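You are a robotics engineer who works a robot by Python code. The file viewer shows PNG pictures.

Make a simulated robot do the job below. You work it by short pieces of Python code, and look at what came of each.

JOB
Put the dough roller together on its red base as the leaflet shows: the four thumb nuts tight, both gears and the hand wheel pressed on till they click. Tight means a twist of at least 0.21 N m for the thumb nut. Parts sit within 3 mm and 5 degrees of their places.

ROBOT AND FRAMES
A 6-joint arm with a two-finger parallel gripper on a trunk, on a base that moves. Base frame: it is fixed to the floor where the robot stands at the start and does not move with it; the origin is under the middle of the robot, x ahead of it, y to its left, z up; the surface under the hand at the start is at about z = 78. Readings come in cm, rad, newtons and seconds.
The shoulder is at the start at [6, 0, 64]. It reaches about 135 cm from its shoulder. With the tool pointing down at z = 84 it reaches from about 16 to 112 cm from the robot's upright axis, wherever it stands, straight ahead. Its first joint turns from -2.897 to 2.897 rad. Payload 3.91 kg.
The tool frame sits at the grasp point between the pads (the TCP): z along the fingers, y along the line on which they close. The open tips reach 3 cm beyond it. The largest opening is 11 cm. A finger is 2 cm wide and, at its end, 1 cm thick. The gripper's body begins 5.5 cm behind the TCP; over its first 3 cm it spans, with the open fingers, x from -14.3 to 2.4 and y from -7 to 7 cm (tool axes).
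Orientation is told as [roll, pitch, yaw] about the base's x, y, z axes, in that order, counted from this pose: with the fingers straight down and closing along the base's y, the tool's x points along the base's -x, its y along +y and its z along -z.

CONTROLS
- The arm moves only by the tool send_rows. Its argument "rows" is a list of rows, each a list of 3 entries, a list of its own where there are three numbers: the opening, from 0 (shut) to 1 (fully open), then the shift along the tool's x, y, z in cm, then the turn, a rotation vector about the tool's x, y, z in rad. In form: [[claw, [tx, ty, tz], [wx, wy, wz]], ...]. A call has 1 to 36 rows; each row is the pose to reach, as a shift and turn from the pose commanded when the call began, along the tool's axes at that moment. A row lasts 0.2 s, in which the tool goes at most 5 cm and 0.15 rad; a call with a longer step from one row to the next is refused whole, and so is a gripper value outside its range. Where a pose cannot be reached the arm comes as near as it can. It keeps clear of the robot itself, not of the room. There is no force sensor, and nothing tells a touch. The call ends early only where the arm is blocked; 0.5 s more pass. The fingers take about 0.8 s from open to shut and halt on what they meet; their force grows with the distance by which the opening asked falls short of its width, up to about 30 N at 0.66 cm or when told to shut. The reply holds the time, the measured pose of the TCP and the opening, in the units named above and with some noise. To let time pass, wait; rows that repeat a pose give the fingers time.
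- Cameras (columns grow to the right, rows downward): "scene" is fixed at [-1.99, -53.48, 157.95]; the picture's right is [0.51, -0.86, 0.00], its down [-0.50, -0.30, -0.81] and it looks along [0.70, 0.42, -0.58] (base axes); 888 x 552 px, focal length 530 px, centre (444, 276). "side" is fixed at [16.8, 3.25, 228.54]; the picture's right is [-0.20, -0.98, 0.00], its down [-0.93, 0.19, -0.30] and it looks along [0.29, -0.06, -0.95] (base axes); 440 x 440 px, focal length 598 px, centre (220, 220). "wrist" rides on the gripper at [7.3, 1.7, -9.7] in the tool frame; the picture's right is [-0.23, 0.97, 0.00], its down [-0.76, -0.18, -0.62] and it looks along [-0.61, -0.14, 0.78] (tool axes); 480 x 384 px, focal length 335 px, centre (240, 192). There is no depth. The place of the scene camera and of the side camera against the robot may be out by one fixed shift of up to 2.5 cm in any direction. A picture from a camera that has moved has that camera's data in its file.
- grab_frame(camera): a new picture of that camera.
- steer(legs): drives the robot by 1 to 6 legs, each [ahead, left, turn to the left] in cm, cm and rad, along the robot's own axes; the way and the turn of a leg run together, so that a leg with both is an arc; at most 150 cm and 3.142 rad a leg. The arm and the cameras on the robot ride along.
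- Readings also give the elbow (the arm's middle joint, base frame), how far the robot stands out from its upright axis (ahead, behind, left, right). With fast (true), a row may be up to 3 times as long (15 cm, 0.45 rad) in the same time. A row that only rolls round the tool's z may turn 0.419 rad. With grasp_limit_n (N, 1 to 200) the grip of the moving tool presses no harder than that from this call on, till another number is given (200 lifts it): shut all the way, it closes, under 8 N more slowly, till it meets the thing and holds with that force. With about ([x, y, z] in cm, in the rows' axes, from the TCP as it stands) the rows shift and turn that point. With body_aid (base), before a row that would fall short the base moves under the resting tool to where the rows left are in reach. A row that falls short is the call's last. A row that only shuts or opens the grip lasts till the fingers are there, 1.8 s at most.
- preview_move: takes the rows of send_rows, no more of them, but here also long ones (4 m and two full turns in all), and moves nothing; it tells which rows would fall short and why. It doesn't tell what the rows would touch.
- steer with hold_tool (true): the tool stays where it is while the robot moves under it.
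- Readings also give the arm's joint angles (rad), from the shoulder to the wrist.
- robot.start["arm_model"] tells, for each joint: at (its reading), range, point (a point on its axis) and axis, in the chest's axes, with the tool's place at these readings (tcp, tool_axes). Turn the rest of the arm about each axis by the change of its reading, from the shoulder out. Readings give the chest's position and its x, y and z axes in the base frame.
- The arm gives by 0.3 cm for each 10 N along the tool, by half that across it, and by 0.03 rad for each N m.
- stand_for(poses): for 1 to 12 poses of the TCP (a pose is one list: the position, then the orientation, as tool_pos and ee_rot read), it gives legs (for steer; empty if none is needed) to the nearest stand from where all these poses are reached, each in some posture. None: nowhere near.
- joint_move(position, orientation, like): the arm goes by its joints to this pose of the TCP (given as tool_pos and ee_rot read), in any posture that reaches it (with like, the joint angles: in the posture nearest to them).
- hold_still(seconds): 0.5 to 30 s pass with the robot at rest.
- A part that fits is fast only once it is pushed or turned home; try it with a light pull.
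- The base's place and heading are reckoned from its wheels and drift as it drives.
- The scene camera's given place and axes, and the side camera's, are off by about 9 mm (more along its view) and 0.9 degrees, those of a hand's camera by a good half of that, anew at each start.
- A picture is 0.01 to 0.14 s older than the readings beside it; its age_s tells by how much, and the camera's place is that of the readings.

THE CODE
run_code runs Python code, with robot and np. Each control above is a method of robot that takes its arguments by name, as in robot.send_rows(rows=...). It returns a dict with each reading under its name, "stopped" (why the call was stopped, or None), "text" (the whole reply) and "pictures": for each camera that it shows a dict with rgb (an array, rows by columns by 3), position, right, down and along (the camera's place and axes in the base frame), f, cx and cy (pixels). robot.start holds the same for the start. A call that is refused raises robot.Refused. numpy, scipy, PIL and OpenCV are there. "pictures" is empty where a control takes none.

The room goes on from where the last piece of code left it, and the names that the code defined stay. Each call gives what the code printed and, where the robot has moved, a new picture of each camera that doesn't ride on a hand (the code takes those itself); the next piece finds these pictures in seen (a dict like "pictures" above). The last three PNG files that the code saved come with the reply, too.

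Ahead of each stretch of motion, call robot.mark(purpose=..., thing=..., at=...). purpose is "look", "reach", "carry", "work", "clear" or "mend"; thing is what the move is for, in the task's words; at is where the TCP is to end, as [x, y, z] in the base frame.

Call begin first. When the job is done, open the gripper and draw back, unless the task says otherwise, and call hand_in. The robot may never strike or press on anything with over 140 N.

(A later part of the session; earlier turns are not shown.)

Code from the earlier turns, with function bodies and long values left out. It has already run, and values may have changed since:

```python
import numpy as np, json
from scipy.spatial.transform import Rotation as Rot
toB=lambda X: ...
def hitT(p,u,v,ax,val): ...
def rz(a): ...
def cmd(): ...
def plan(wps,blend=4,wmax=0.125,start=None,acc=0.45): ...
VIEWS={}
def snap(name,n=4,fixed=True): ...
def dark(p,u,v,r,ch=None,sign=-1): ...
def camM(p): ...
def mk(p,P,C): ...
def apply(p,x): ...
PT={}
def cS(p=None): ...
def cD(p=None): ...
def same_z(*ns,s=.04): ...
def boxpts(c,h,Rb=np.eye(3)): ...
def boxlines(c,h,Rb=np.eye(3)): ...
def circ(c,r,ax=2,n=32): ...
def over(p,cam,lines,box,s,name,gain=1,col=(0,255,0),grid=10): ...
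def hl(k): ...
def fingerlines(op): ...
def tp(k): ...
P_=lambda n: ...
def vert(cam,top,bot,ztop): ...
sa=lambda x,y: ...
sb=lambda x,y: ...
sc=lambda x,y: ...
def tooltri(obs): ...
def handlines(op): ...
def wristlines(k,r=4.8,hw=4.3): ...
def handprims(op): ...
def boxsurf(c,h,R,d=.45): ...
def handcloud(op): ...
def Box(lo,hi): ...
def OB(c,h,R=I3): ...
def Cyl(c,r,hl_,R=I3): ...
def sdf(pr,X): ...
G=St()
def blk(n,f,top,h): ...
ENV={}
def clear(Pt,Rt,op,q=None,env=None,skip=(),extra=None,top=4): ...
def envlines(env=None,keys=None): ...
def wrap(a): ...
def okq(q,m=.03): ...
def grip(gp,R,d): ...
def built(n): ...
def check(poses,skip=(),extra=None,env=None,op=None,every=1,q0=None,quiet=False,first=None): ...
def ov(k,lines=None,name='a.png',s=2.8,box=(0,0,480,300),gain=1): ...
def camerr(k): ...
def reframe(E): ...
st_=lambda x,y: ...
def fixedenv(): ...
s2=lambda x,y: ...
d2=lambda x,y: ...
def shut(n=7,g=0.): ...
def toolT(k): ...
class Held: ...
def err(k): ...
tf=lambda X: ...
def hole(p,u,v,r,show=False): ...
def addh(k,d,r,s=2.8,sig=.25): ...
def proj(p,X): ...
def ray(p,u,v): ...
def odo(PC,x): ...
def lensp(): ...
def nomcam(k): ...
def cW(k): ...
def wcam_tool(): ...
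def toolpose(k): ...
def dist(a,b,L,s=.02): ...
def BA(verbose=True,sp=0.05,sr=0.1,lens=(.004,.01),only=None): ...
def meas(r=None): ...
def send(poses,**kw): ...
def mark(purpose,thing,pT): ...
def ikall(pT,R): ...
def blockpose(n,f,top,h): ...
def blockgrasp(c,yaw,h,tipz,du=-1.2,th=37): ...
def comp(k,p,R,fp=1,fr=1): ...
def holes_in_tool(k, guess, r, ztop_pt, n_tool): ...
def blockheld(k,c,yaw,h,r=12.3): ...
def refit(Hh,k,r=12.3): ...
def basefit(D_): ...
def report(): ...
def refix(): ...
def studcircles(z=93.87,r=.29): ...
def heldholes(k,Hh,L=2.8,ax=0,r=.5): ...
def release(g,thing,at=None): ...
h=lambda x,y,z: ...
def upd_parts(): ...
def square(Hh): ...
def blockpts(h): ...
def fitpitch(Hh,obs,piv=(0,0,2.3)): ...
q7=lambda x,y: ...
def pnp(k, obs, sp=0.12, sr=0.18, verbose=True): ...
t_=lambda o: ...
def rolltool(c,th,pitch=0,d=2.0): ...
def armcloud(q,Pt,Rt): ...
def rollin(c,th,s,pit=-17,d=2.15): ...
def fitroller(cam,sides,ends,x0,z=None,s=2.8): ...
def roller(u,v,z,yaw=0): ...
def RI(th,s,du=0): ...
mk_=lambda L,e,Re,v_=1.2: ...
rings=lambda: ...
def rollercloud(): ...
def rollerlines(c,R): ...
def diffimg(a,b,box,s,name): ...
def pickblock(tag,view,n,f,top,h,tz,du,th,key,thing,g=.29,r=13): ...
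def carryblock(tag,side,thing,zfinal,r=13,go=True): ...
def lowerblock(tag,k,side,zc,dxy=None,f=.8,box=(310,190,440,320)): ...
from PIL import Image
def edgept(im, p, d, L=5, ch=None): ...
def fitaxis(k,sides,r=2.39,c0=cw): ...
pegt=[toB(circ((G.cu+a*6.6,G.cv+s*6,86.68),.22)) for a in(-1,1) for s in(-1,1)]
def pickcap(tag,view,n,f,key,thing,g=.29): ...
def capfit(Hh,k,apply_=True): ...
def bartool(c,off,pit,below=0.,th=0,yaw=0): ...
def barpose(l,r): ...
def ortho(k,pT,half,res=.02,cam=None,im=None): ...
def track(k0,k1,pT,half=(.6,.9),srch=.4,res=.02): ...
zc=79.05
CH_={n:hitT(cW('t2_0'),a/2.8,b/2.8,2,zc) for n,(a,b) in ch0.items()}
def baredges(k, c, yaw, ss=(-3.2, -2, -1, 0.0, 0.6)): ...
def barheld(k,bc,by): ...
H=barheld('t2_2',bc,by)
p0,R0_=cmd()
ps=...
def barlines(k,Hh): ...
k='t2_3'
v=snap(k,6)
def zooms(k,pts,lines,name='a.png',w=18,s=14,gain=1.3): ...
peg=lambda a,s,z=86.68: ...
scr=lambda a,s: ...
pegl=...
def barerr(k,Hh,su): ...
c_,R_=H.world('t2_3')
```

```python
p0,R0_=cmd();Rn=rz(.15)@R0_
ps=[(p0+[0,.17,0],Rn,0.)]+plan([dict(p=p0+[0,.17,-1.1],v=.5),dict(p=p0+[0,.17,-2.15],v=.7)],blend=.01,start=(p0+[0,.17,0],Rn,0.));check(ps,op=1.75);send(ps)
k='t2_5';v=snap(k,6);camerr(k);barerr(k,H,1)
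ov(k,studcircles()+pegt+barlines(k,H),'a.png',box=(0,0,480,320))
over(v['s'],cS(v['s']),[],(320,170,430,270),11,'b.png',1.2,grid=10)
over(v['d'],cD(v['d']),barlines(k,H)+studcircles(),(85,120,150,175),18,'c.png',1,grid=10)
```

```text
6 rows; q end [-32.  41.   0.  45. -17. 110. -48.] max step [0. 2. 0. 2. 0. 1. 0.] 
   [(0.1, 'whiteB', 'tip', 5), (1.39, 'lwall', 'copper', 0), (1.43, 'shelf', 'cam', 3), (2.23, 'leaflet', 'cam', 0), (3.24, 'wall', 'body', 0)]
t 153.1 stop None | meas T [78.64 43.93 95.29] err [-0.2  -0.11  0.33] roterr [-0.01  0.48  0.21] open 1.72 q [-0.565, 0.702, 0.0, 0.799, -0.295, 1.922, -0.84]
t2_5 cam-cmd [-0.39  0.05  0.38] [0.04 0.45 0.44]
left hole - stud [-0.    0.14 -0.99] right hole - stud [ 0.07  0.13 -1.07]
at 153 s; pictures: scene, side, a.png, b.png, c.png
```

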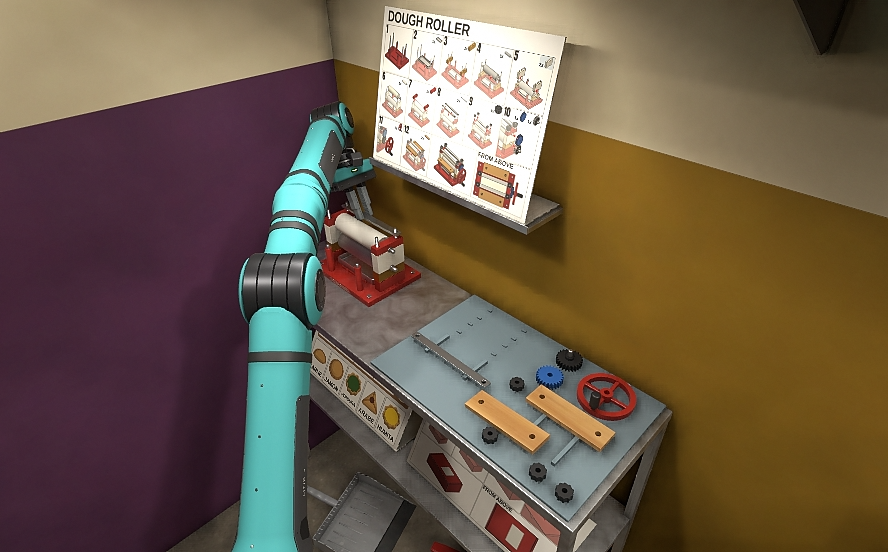

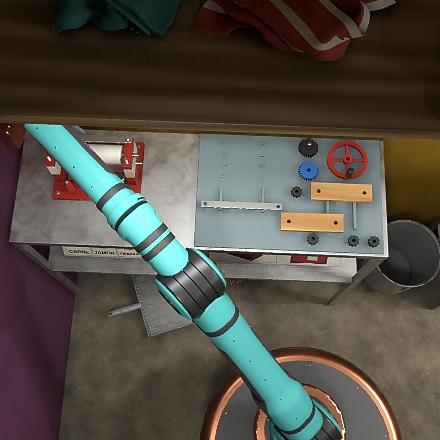

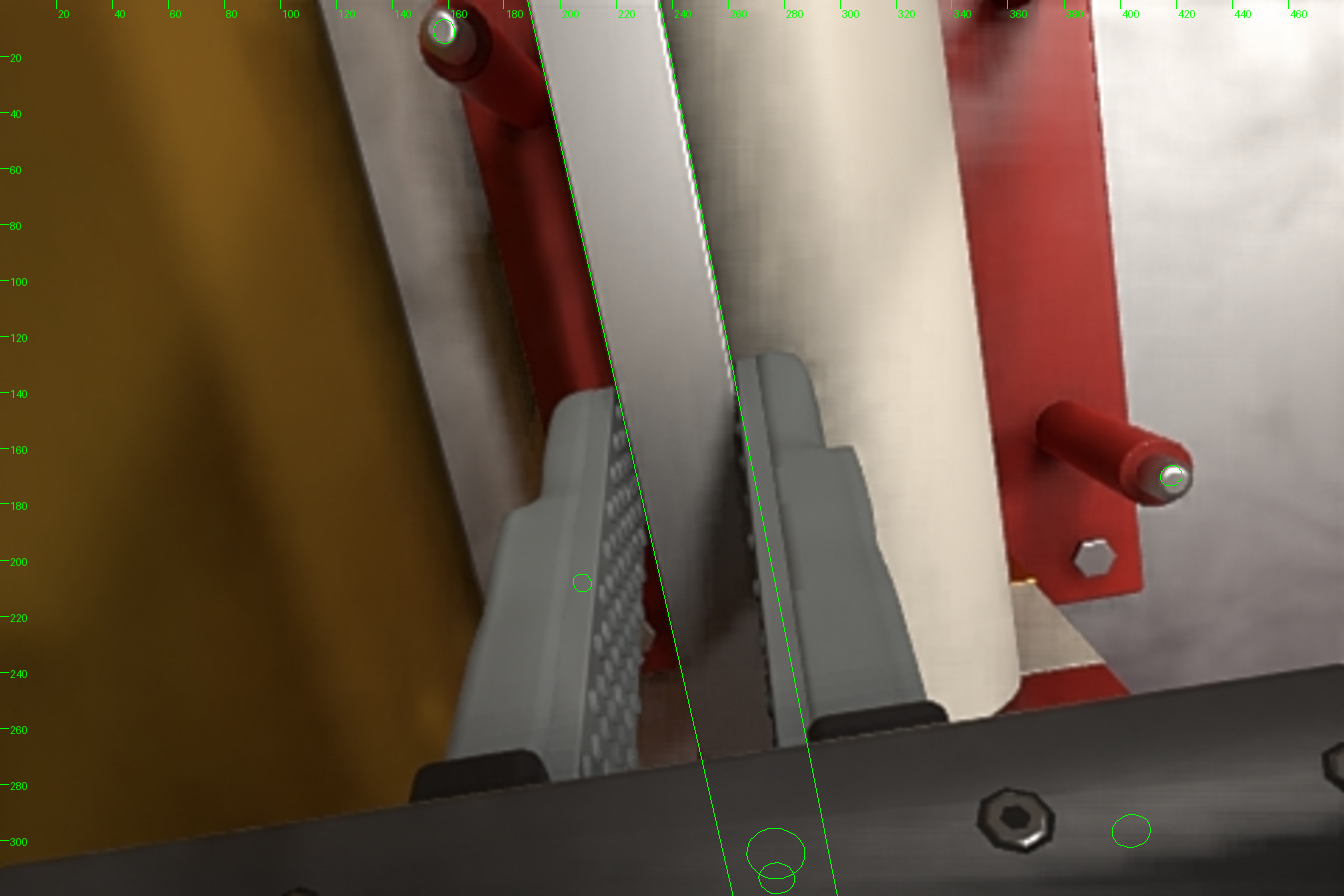

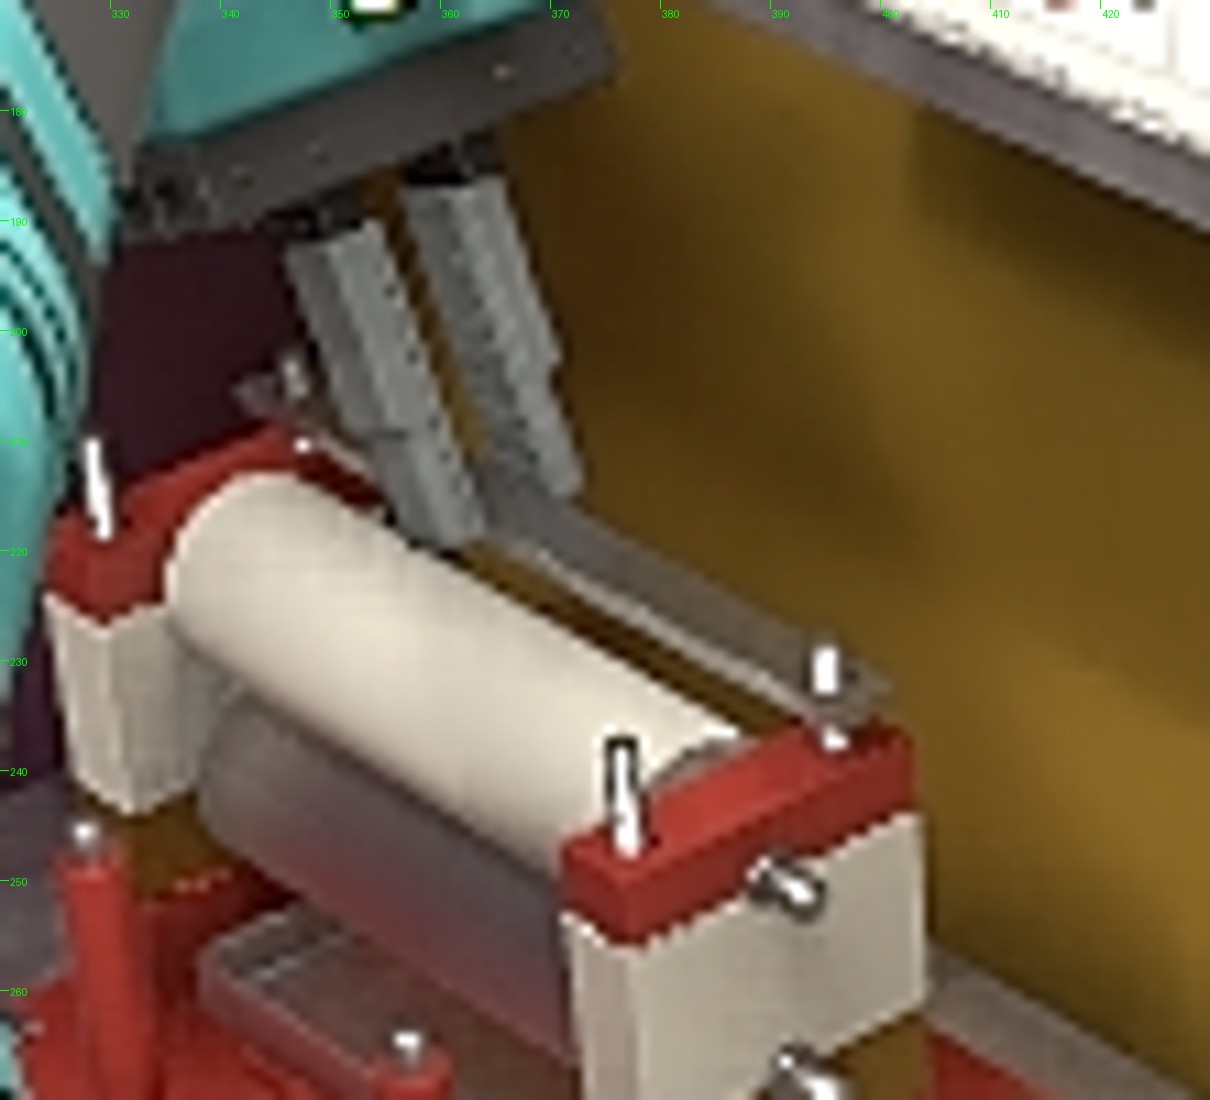

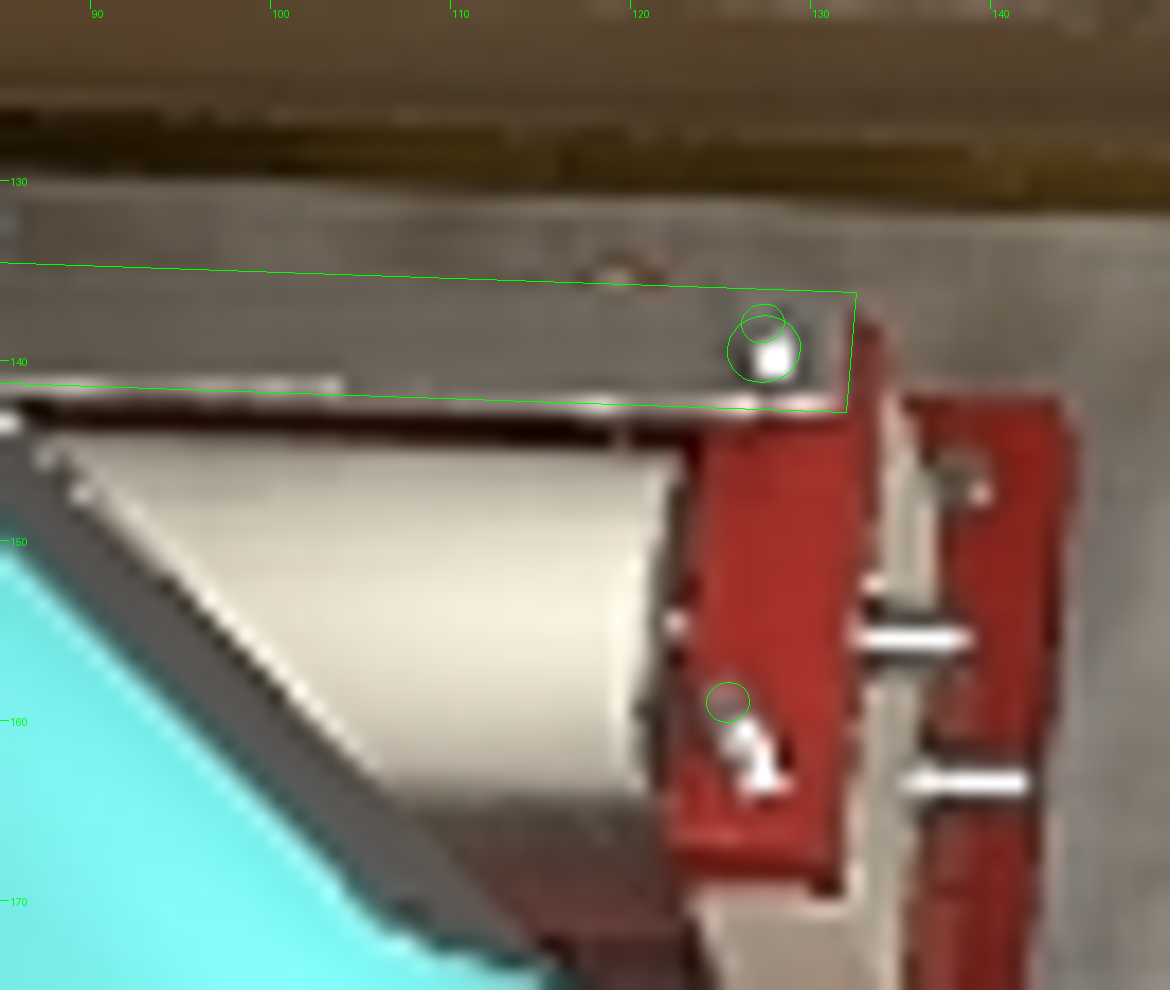

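```python
ENV['tieF']=[OB((G.cu+2.8,G.cv,91.55),(.9,10.7,.2))]
bc,by=barpose('t1l','t1r');pg,Rg=bartool(bc,0,-10,.1,0,by);print(pg,np.degrees(ikall(pg,Rg)[0]).round(),clear(pg,Rg,2.8,ikall(pg,Rg)[0],top=6))
p0,R0_=cmd();pc,Rc=comp('t2_1',pg,Rg,1,.6)
ps=plan([dict(p=p0+[-.3,0,2.2],v=1.6),dict(p=p0+[-9,-.5,3.0]),dict(p=(64,24,96.5)),dict(p=pc+[0,2,9.],R=Rc,g=.26),dict(p=pc+[0,0,6.2],v=2.5)],blend=[1.3,4,7,2.5],start=(p0,R0_,.215))
q=check(ps,first=(p0,R0_,.215))
```

```text
[66.85907091  2.97895387 82.515412  ] [-10.   5.   0. 111. -10.  68. -63.] [(0.5, 'tie1', 'tip'), (0.71, 'mat', 'tip'), (1.39, 'table', 'tip'), (3.84, 'trails', 'tip'), (6.49, 'shelf', 'wrist'), (7.96, 'leaflet', 'wrist')]
15 rows; q end [-10.   3.   0. 107. -10.  74. -64.] max step [4. 5. 0. 8. 2. 4. 4.] 
   [(0.74, 'whiteB', 'tip', 0), (0.96, 'tieF', 'tip', 0), (1.39, 'lwall', 'copper', 0), (1.43, 'shelf', 'cam', 0), (2.24, 'leaflet', 'cam', 0), (3.37, 'wall', 'body', 0), (3.46, 'studs', 'tip', 5), (3.82, 'redR', 'tip', 5)]
at 153 s; pictures: none, as the robot has not moved
```

```python
release(.215,'tie bar',p0+[-.3,0,2.2])
k='t2_6';v=snap(k,4)
over(v['s'],cS(v['s']),[],(320,170,430,270),11,'b.png',1.2,grid=10)
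mark('reach','second tie bar',pg);send(ps)
k='t1_0';v=snap(k,6);camerr(k)
ov(k,[toB(circ(P_(n),.5)) for n in('t1l','t1r')]+envlines(keys=['tie1']),'a.png')
over(v['d'],cD(v['d']),envlines(keys=['tieF'])+studcircles(),(35,120,165,210),10,'c.png',1,grid=10)
```

```text
t 153.6 stop None | meas T [78.63 43.86 95.25] err [-0.21 -0.18  0.29] roterr [-0.18  0.69  0.12] open 2.31 q [-0.565, 0.705, 0.0, 0.794, -0.295, 1.927, -0.843]
t 157.3 stop None | meas T [66.84  3.07 88.68] err [-0.21 -0.1   0.15] roterr [-0.31  0.38  0.14] open 2.83 q [-0.169, 0.045, 0.0, 1.866, -0.168, 1.304, -1.119]
t1_0 cam-cmd [-0.21 -0.15  0.21] [-0.09  0.39  0.38]
at 157 s; pictures: scene, side, b.png, a.png, c.png
```

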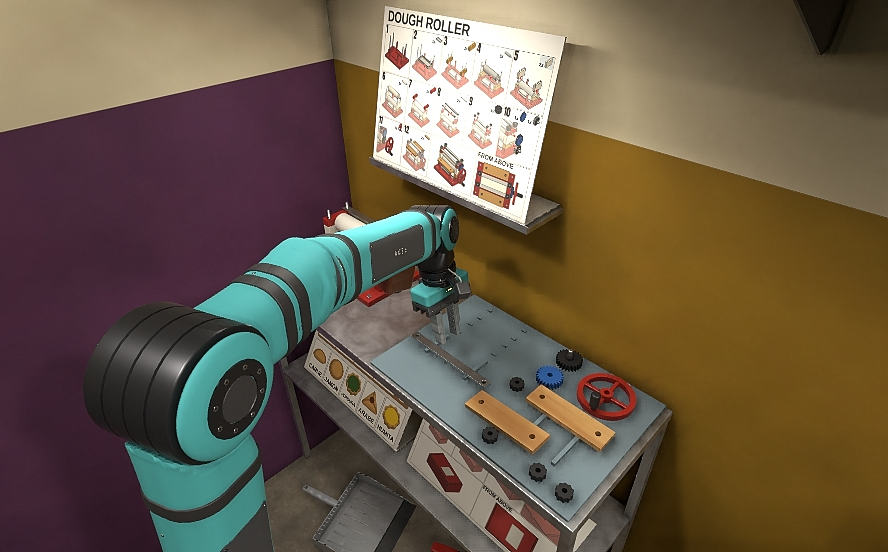

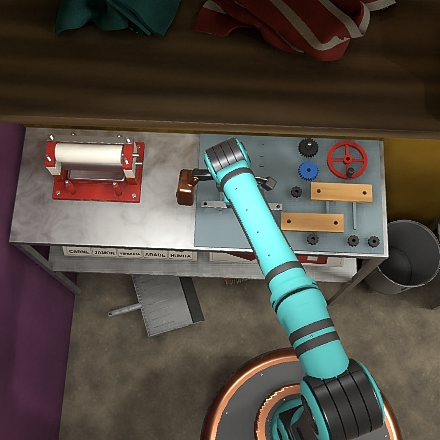

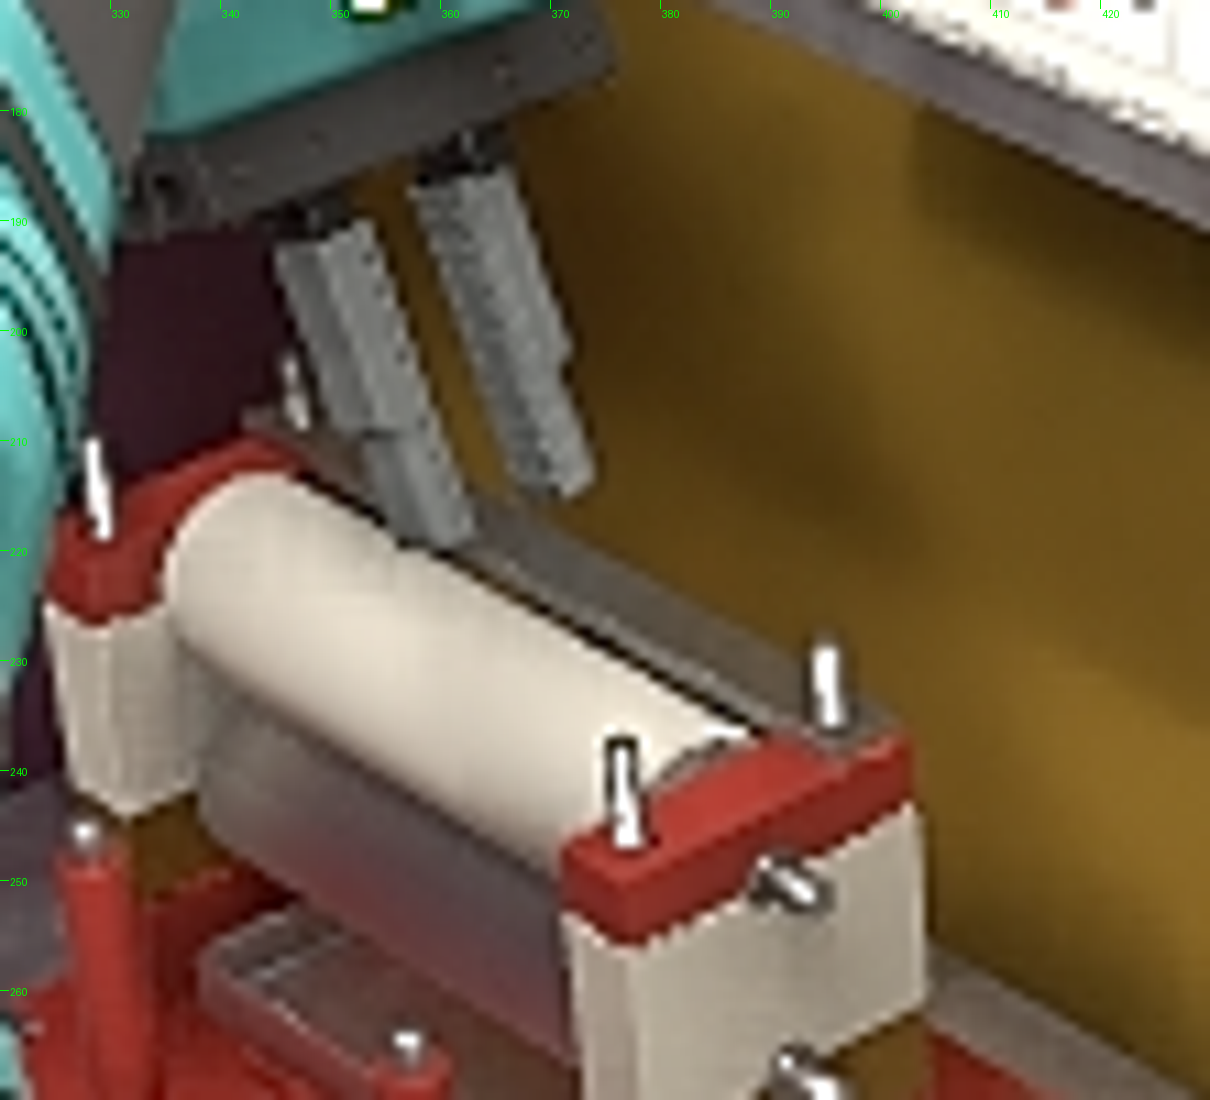

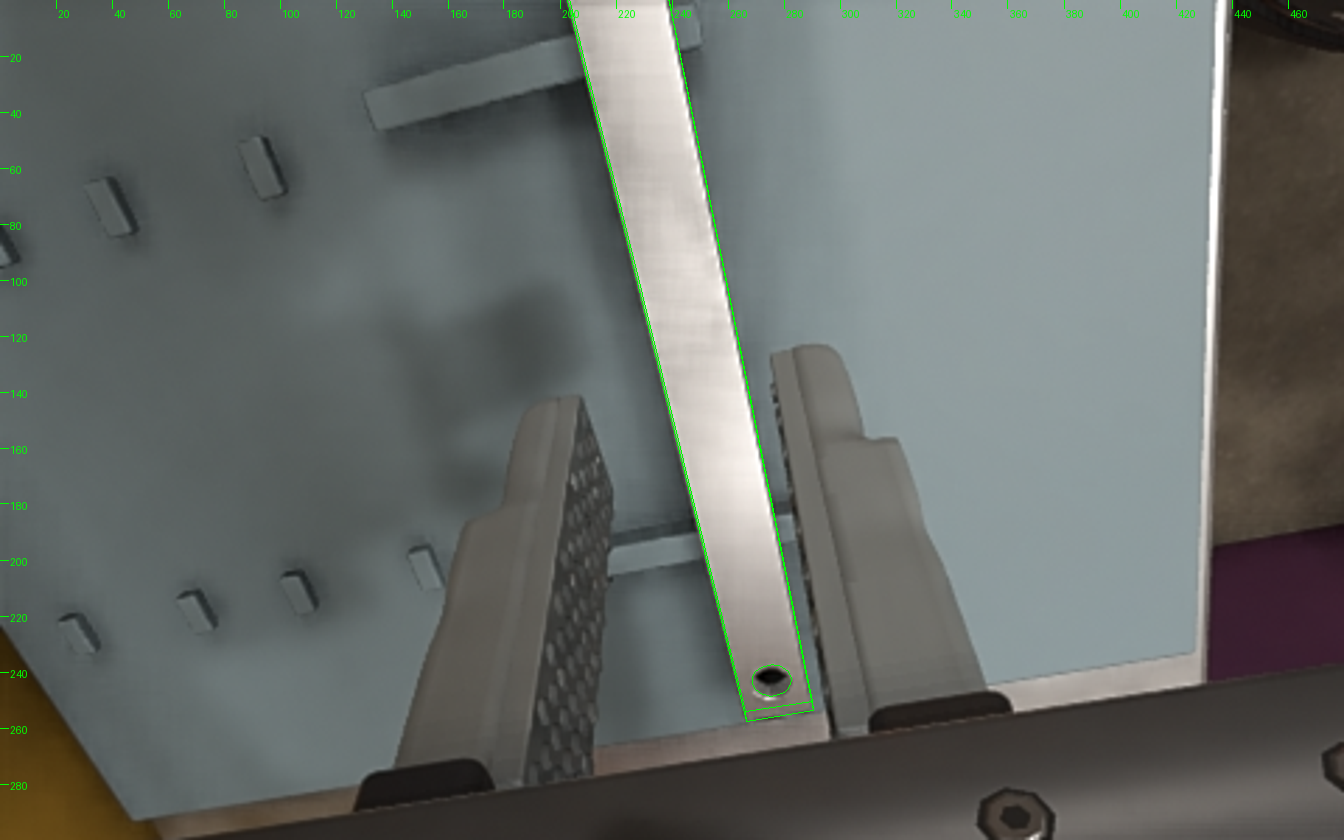

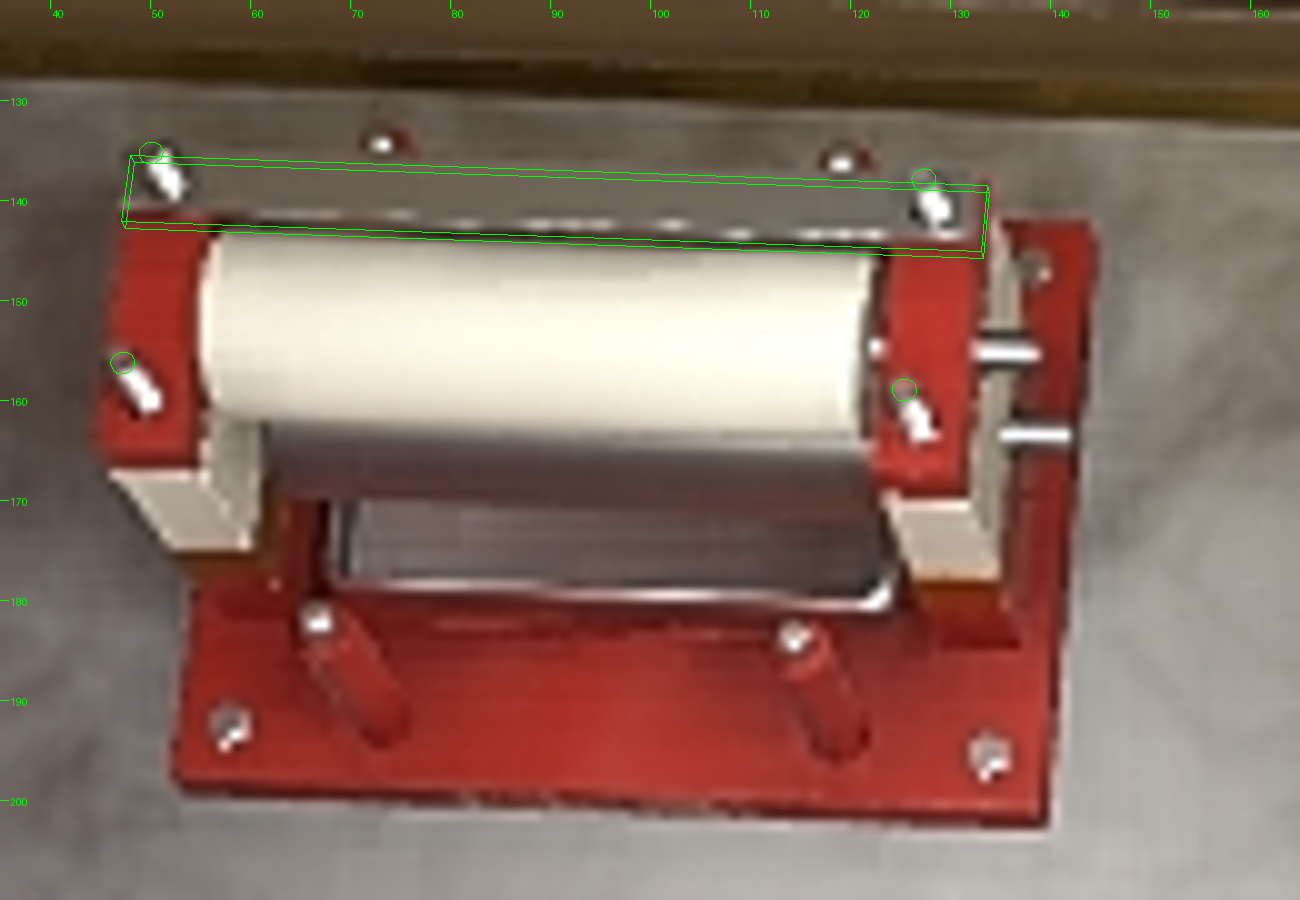

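```python
CH_['c5']=hitT(cW('t2_0'),211/2.8,169/2.8,2,zc);CH_['c6']=hitT(cW('t2_0'),222/2.8,583/2.8,2,zc)
obs={}
for n in('c1','c2','c3','c4','c6'):
    p=CH_[n];uv,d,s=track('t2_0','t1_0',p,(.45,.8));print(n,d.round(2),round(s,2));obs[tuple(p)]=tuple(uv)
u_,v_,rr,e_=hole(VIEWS['t1_0']['w'],771/2.8,683/2.8,6.3);print(u_,v_,rr,e_,proj(cW('t1_0'),PT['t1l']))
obs['t1l']=(275.4,243.9)
pnp('t1_0',obs,sp=.09,sr=.15);camerr('t1_0')
zooms('t1_0',[P_('t1l')],[toB(circ(P_('t1l'),.5))]+envlines(keys=['tie1']),'b.png',w=22,s=16,gain=1)
print(baredges('t1_0',bc,by,(-4,-2,0,2,4,6,8)).round(2).T)
pc,Rc=comp('t1_0',pg,Rg,1,.6);pc=pc+[0,0,0.05]
ps=plan([dict(p=pc+[0,0,2.4],R=Rc),dict(p=pc,v=1.3)],blend=1.2);check(ps);send(ps)
k='t1_1';v=snap(k,6,fixed=False);camerr(k);print((toolT(k)[0]-pg).round(2),(meas()[0]-pg).round(2))
ov(k,envlines(keys=['tie1','trails']),'a.png',gain=1.2)
```

```text
c1 [ 0.04 -0.02] 0.89
c2 [ 0.02 -0.02] 0.87
c3 [0.1  0.02] 0.89
c4 [0.08 0.04] 0.81
c6 [0.12 0.02] 0.89
275.51309696539425 244.53171194664336 6.233558504348397 0.1571299937889736 [275.6585441 243.0532817]
pnp [-0.01 -0.01  0.07  0.06  0.07 -0.06] res [-0.1  0.1 -0.2  0.2  0.2 -0.   0.  -0.2  0.2 -0.1 -0.  -0.1]
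t1_0 cam-cmd [-0.21 -0.14  0.14] [-0.15  0.43  0.47]
[66.89 11.96 80.07] [275.4  243.77] (253, 221)
[[-1.   -1.   -1.   -1.   -1.   -1.   -1.    1.    1.    1.    1.    1.    1.    1.  ]
 [-0.85 -0.86 -0.85 -0.86 -0.86 -0.87 -0.88  0.88  0.88  0.87  0.87  0.88  0.87  0.85]
 [-4.   -2.   -0.    2.    4.    6.    8.   -4.   -2.    0.    2.    4.    6.    8.  ]]
4 rows; q end [-10.   5.   0. 111. -10.  68. -63.] max step [0. 1. 0. 2. 0. 3. 0.] 
   [(0.33, 'tie1', 'tip', 3), (0.6, 'mat', 'tip', 3), (1.28, 'table', 'tip', 3), (3.67, 'trails', 'tip', 3)]
t 158.7 stop None | meas T [66.72  2.94 82.38] err [-0.35 -0.18 -0.04] roterr [-0.34  0.32  0.06] open 2.83 q [-0.169, 0.079, 0.0, 1.946, -0.175, 1.192, -1.098]
t1_1 cam-cmd [-0.3   0.04  0.06] [-0.12  0.33  0.36]
[-0.09  0.19 -0.03] [-0.14 -0.04 -0.14]
at 159 s; pictures: scene, side, b.png, a.png
```

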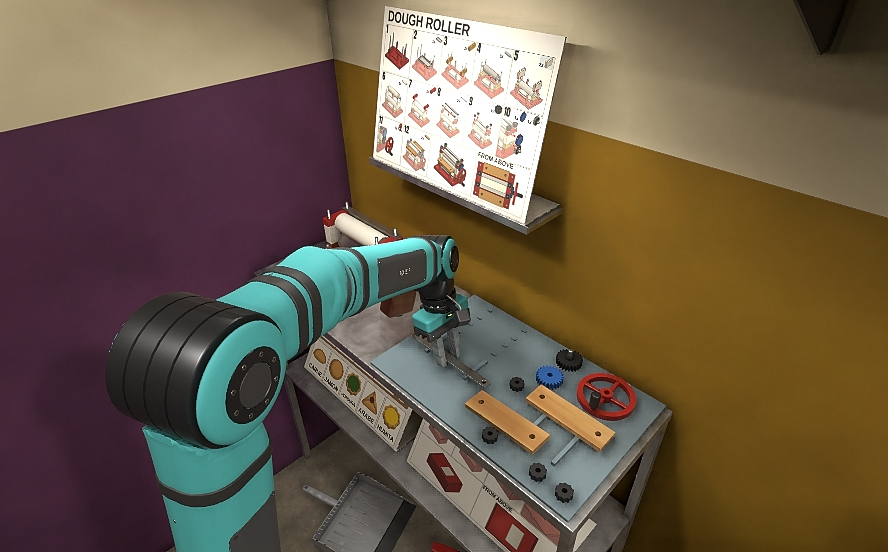

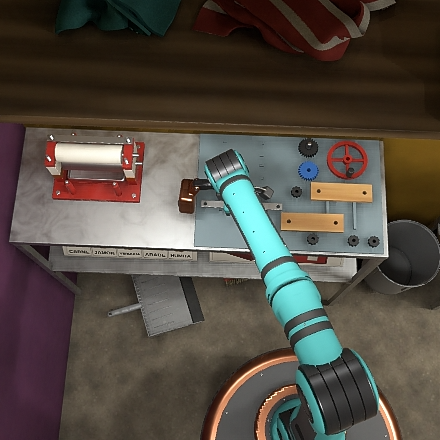

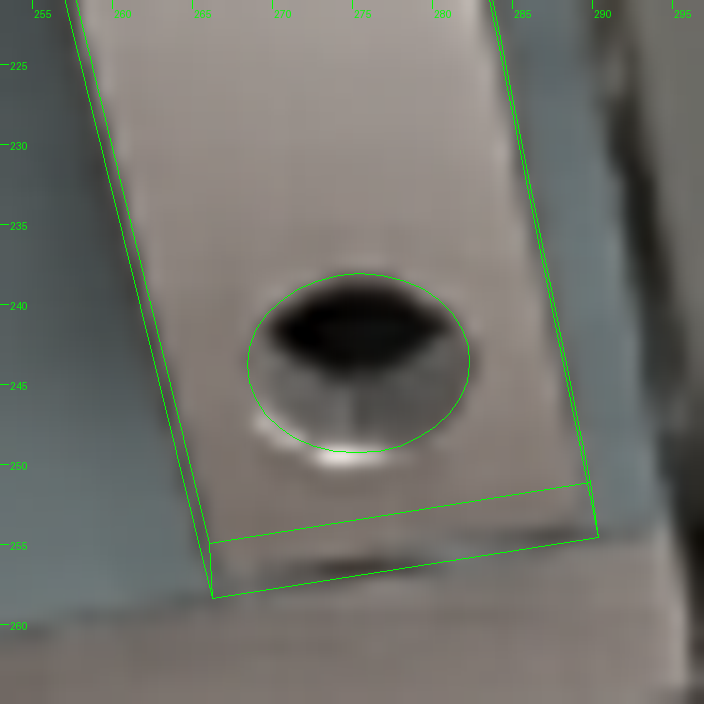

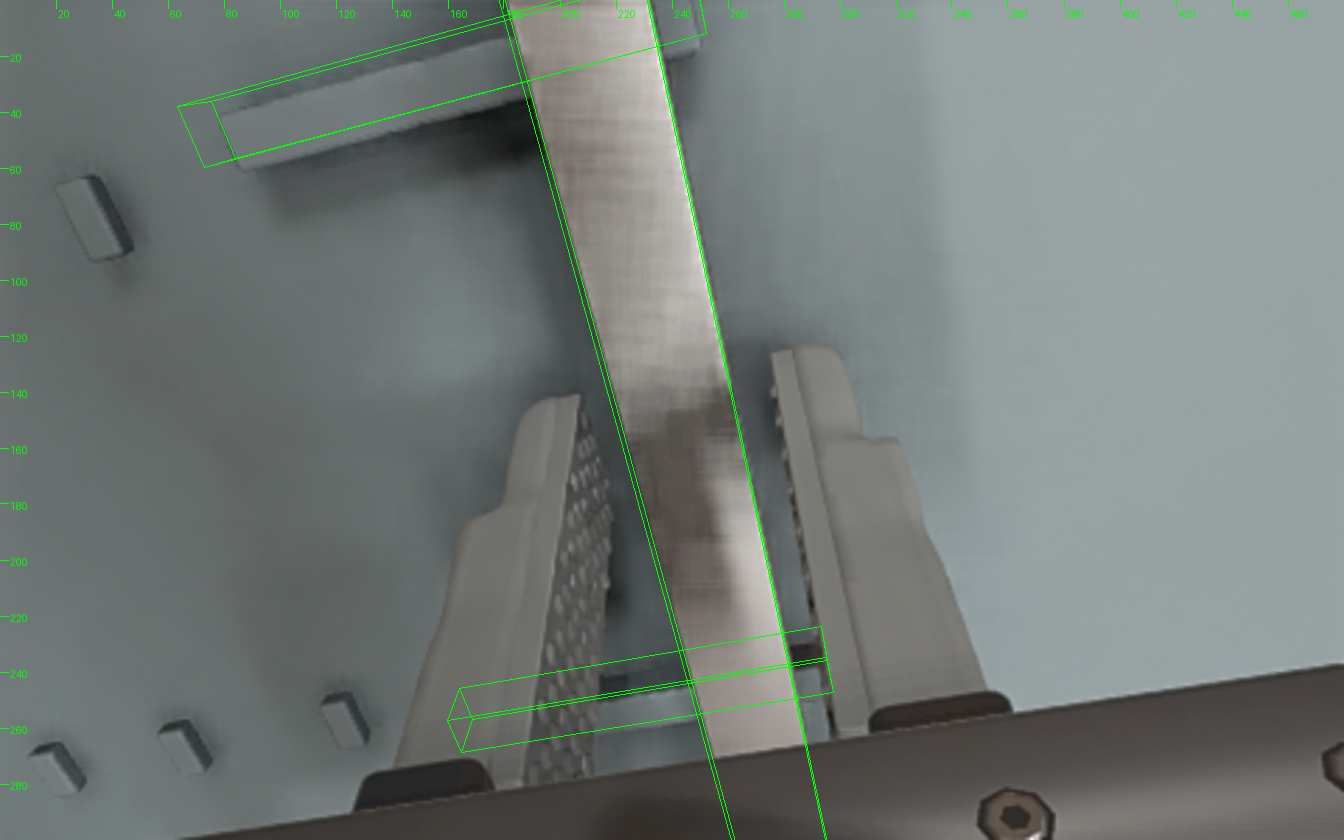

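```python
shut(7.5);k='t1_2';v=snap(k,6);camerr(k)
obs={}
for n in('c2','c3','c4','c7'):
    if n=='c7': CH_[n]=hitT(cW('t1_0'),425/2.8,567/2.8,2,zc)
    p=CH_[n];uv,d,s=track('t1_0',k,p,(.45,.8));print(n,d.round(2),round(s,2));obs[tuple(p)]=tuple(uv)
pnp(k,obs,sp=.09,sr=.13);camerr(k)
print(baredges(k,bc,by,(-4.5,-3.5,-2.5,-1.5)).round(2).T)
H=barheld(k,bc+[0,.04,0],by);ENV.pop('tie1',None)
e=np.array([-.42,.05,.05]);Re=Rot.from_rotvec(np.radians([-.1,.35,.35])).as_matrix()
pf,Rf=H.tool((G.cu-2.8,G.cv,94.6),rz(-.1));pc,Rc=pf-e,Re.T@Rf;p0,R0_=cmd()
ps=plan([dict(p=p0+[0,0,2.2],v=2),dict(p=p0+[-1,3,12.5]),dict(p=(67,25,pc[2]+1.8),R=Rc),dict(p=pc+[-1.2,-2,1.4],v=3),dict(p=pc,v=1.2)],blend=[1.5,5,6,1.5])
check(ps,extra=H.cloud,op=1.75);print(pf,pc)
ov(k,barlines(k,H),'a.png',gain=1.2)
```

```text
t 159.8 stop None | meas T [66.68  2.96 82.35] err [-0.39 -0.16 -0.07] roterr [-0.29  0.32 -0.  ] open 1.77 q [-0.169, 0.079, 0.0, 1.946, -0.173, 1.19, -1.098]
t1_2 cam-cmd [-0.34  0.07  0.03] [-0.01  0.27  0.33]
c2 [-0.1   0.16] 0.92
c3 [-0.06  0.14] 0.96
c4 [-0.08  0.14] 0.94
c7 [-0.08  0.12] 0.89
pnp [-0.09 -0.08 -0.08  0.09 -0.03 -0.02] res [-0.4 -0.2  0.3 -0.1 -0.  -0.1  0.   0.2]
t1_2 cam-cmd [-0.28 -0.07  0.06] [-0.11  0.25  0.33]
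[[-1.   -1.   -1.   -1.    1.    1.    1.    1.  ]
 [-0.93 -0.93 -0.93 -0.93  0.83  0.81  0.8   0.8 ]
 [-4.5  -3.5  -2.5  -1.5  -4.5  -3.5  -2.5  -1.5 ]]
in tool [ 0.09 -0.06  2.68] [-0.9848 -0.001  -0.1739] [ 0.0009 -1.      0.0002]
16 rows; q end [-32.  29.   0.  62.  -7.  96. -45.] max step [3. 3. 0. 4. 0. 4. 3.] 
   [(0.05, 'shelf', 'body', 12), (0.38, 'studs', 'held', 15), (0.86, 'trails', 'held', 0), (0.98, 'board1', 'held', 0), (1.32, 'leaflet', 'body', 12), (1.55, 'mat', 'tip', 0), (1.97, 'whiteB', 'tip', 15), (2.23, 'table', 'tip', 0), (2.98, 'redR', 'held', 15)]
[72.80081237 41.37195497 97.2227488 ] [73.22081237 41.32195497 97.1727488 ]
at 160 s; pictures: scene, side, a.png
```

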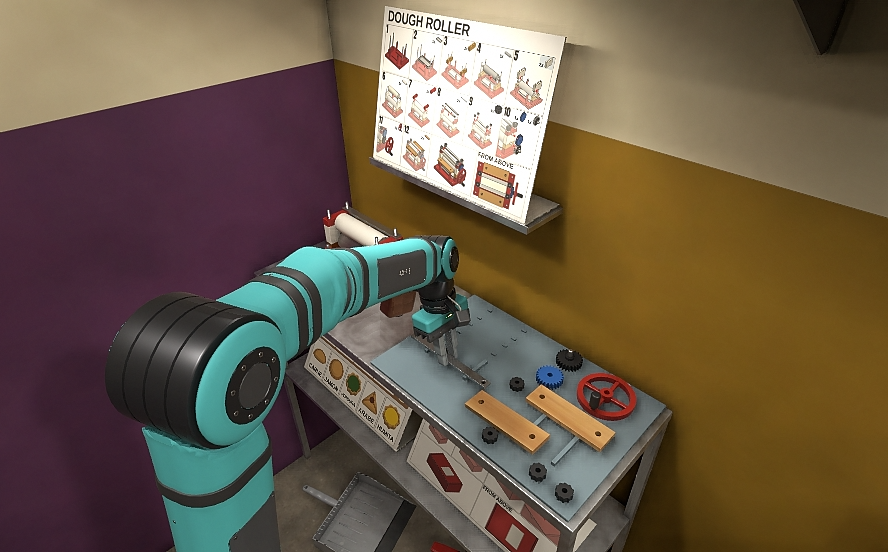

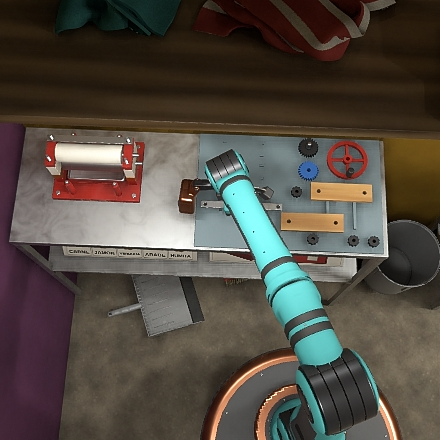

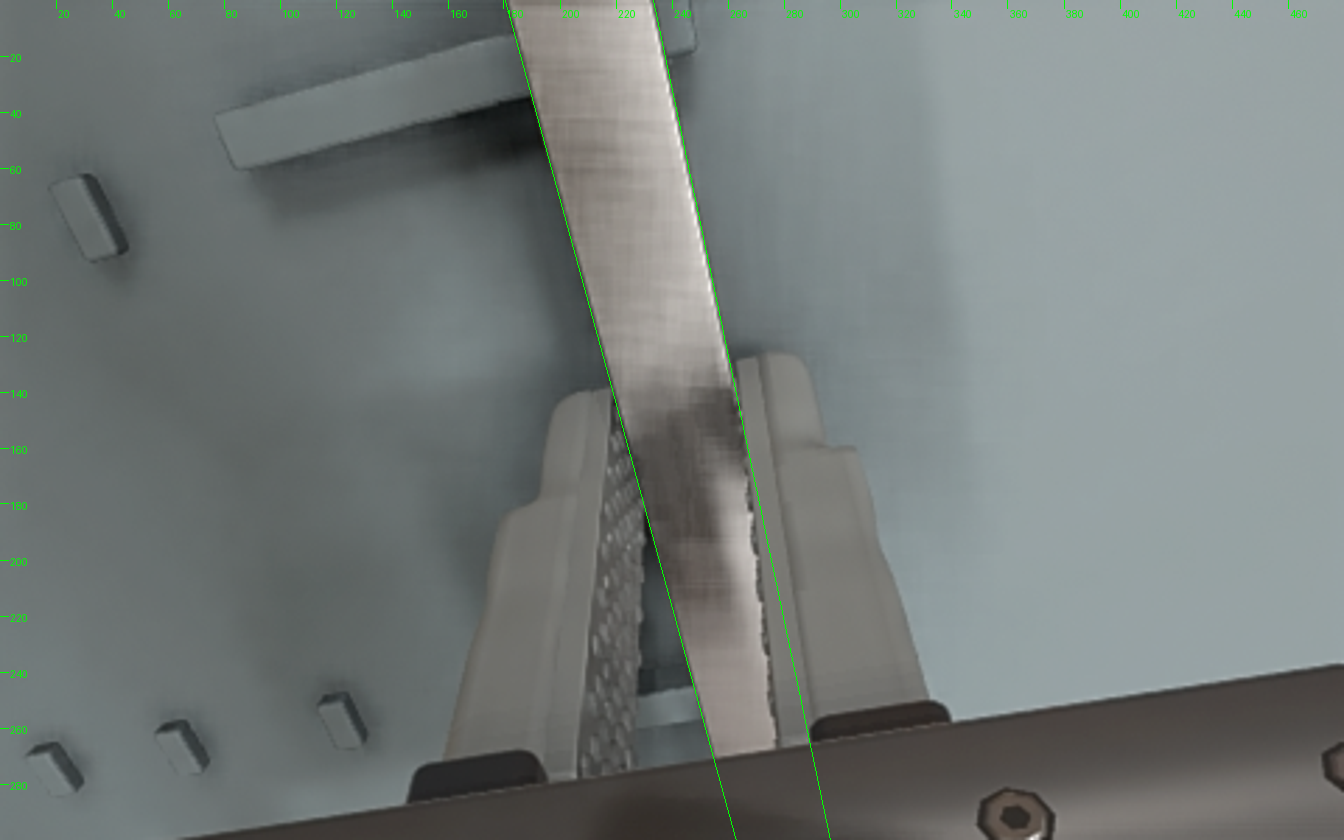

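```python
ps=plan([dict(p=p0+[0,0,2.2],v=2),dict(p=p0+[-1,3,12.5]),dict(p=(66.5,25,pc[2]+1.5),R=Rc),dict(p=pc+[-6,0,1.5]),dict(p=pc+[-1.0,0,1.1],v=3),dict(p=pc,v=1.2)],blend=[1.5,5,5,4,1.])
check(ps,extra=H.cloud,op=1.75)
worst=min(clear(p,R,1.75,None,env={k:ENV[k] for k in('shelf','leaflet')},top=1)[0][0] for p,R,g in ps);print(worst)
if worst>1.2:
    mark('carry','second tie bar',H.tool((G.cu-2.8,G.cv,92.4))[0])
    send([(p0,R0_,0.)]+ps,grasp_limit_n=200)
    k='t1_3';v=snap(k,6);camerr(k);barerr(k,H,-1)
    ov(k,studcircles()+pegt+barlines(k,H),'a.png',box=(0,0,480,320))
    over(v['s'],cS(v['s']),barlines(k,H),(310,180,420,280),11,'b.png',1.1,grid=10)
    pegl=[toB(circ(peg(a,s),.22)) for a in(-1,1) for s in(-1,1)]+[toB(circ(peg(a,s,85.75),.75)) for a in(-1,1) for s in(-1,1)]+[toB(circ(scr(a,s),.5)) for a in(-1,1) for s in(-1,1)]
    zooms(k,[peg(1,-1),peg(1,1),peg(-1,1),peg(-1,-1),scr(-1,1),scr(1,1)],pegl,'c.png')
```

```text
16 rows; q end [-32.  29.   0.  62.  -7.  96. -45.] max step [3. 4. 0. 5. 0. 4. 3.] 
   [(0.38, 'studs', 'held', 15), (0.78, 'trails', 'held', 0), (0.98, 'board1', 'held', 0), (1.47, 'mat', 'tip', 0), (1.97, 'whiteB', 'tip', 15), (2.15, 'table', 'tip', 0), (2.91, 'shelf', 'body', 14), (2.98, 'redR', 'held', 15), (3.01, 'redL', 'held', 15)]
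2.95
t 163.7 stop None | meas T [73.01 41.3  97.35] err [-0.21 -0.02  0.18] roterr [-0.28  0.52 -0.02] open 1.75 q [-0.555, 0.496, 0.0, 1.087, -0.124, 1.682, -0.787]
t1_3 cam-cmd [-0.48  0.05  0.02] [-0.26  0.52  0.17]
left hole - stud [-0.05 -0.    0.75] right hole - stud [-0.1  -0.01  0.78]
[82.2  34.82 86.68] [72.54 46.84] (54, 28)
[82.2  46.82 86.68] [144.59 212.97] (126, 194)
[69.   46.82 86.68] [318.25 179.77] (300, 161)
[69.   34.82 86.68] [290.51 -13.43] (272, -31)
[68.6  50.82 79.6 ] [315.27 183.14] (297, 165)
[82.6  50.82 79.6 ] [175.64 209.66] (157, 191)
at 164 s; pictures: scene, side, a.png, b.png, c.png
```

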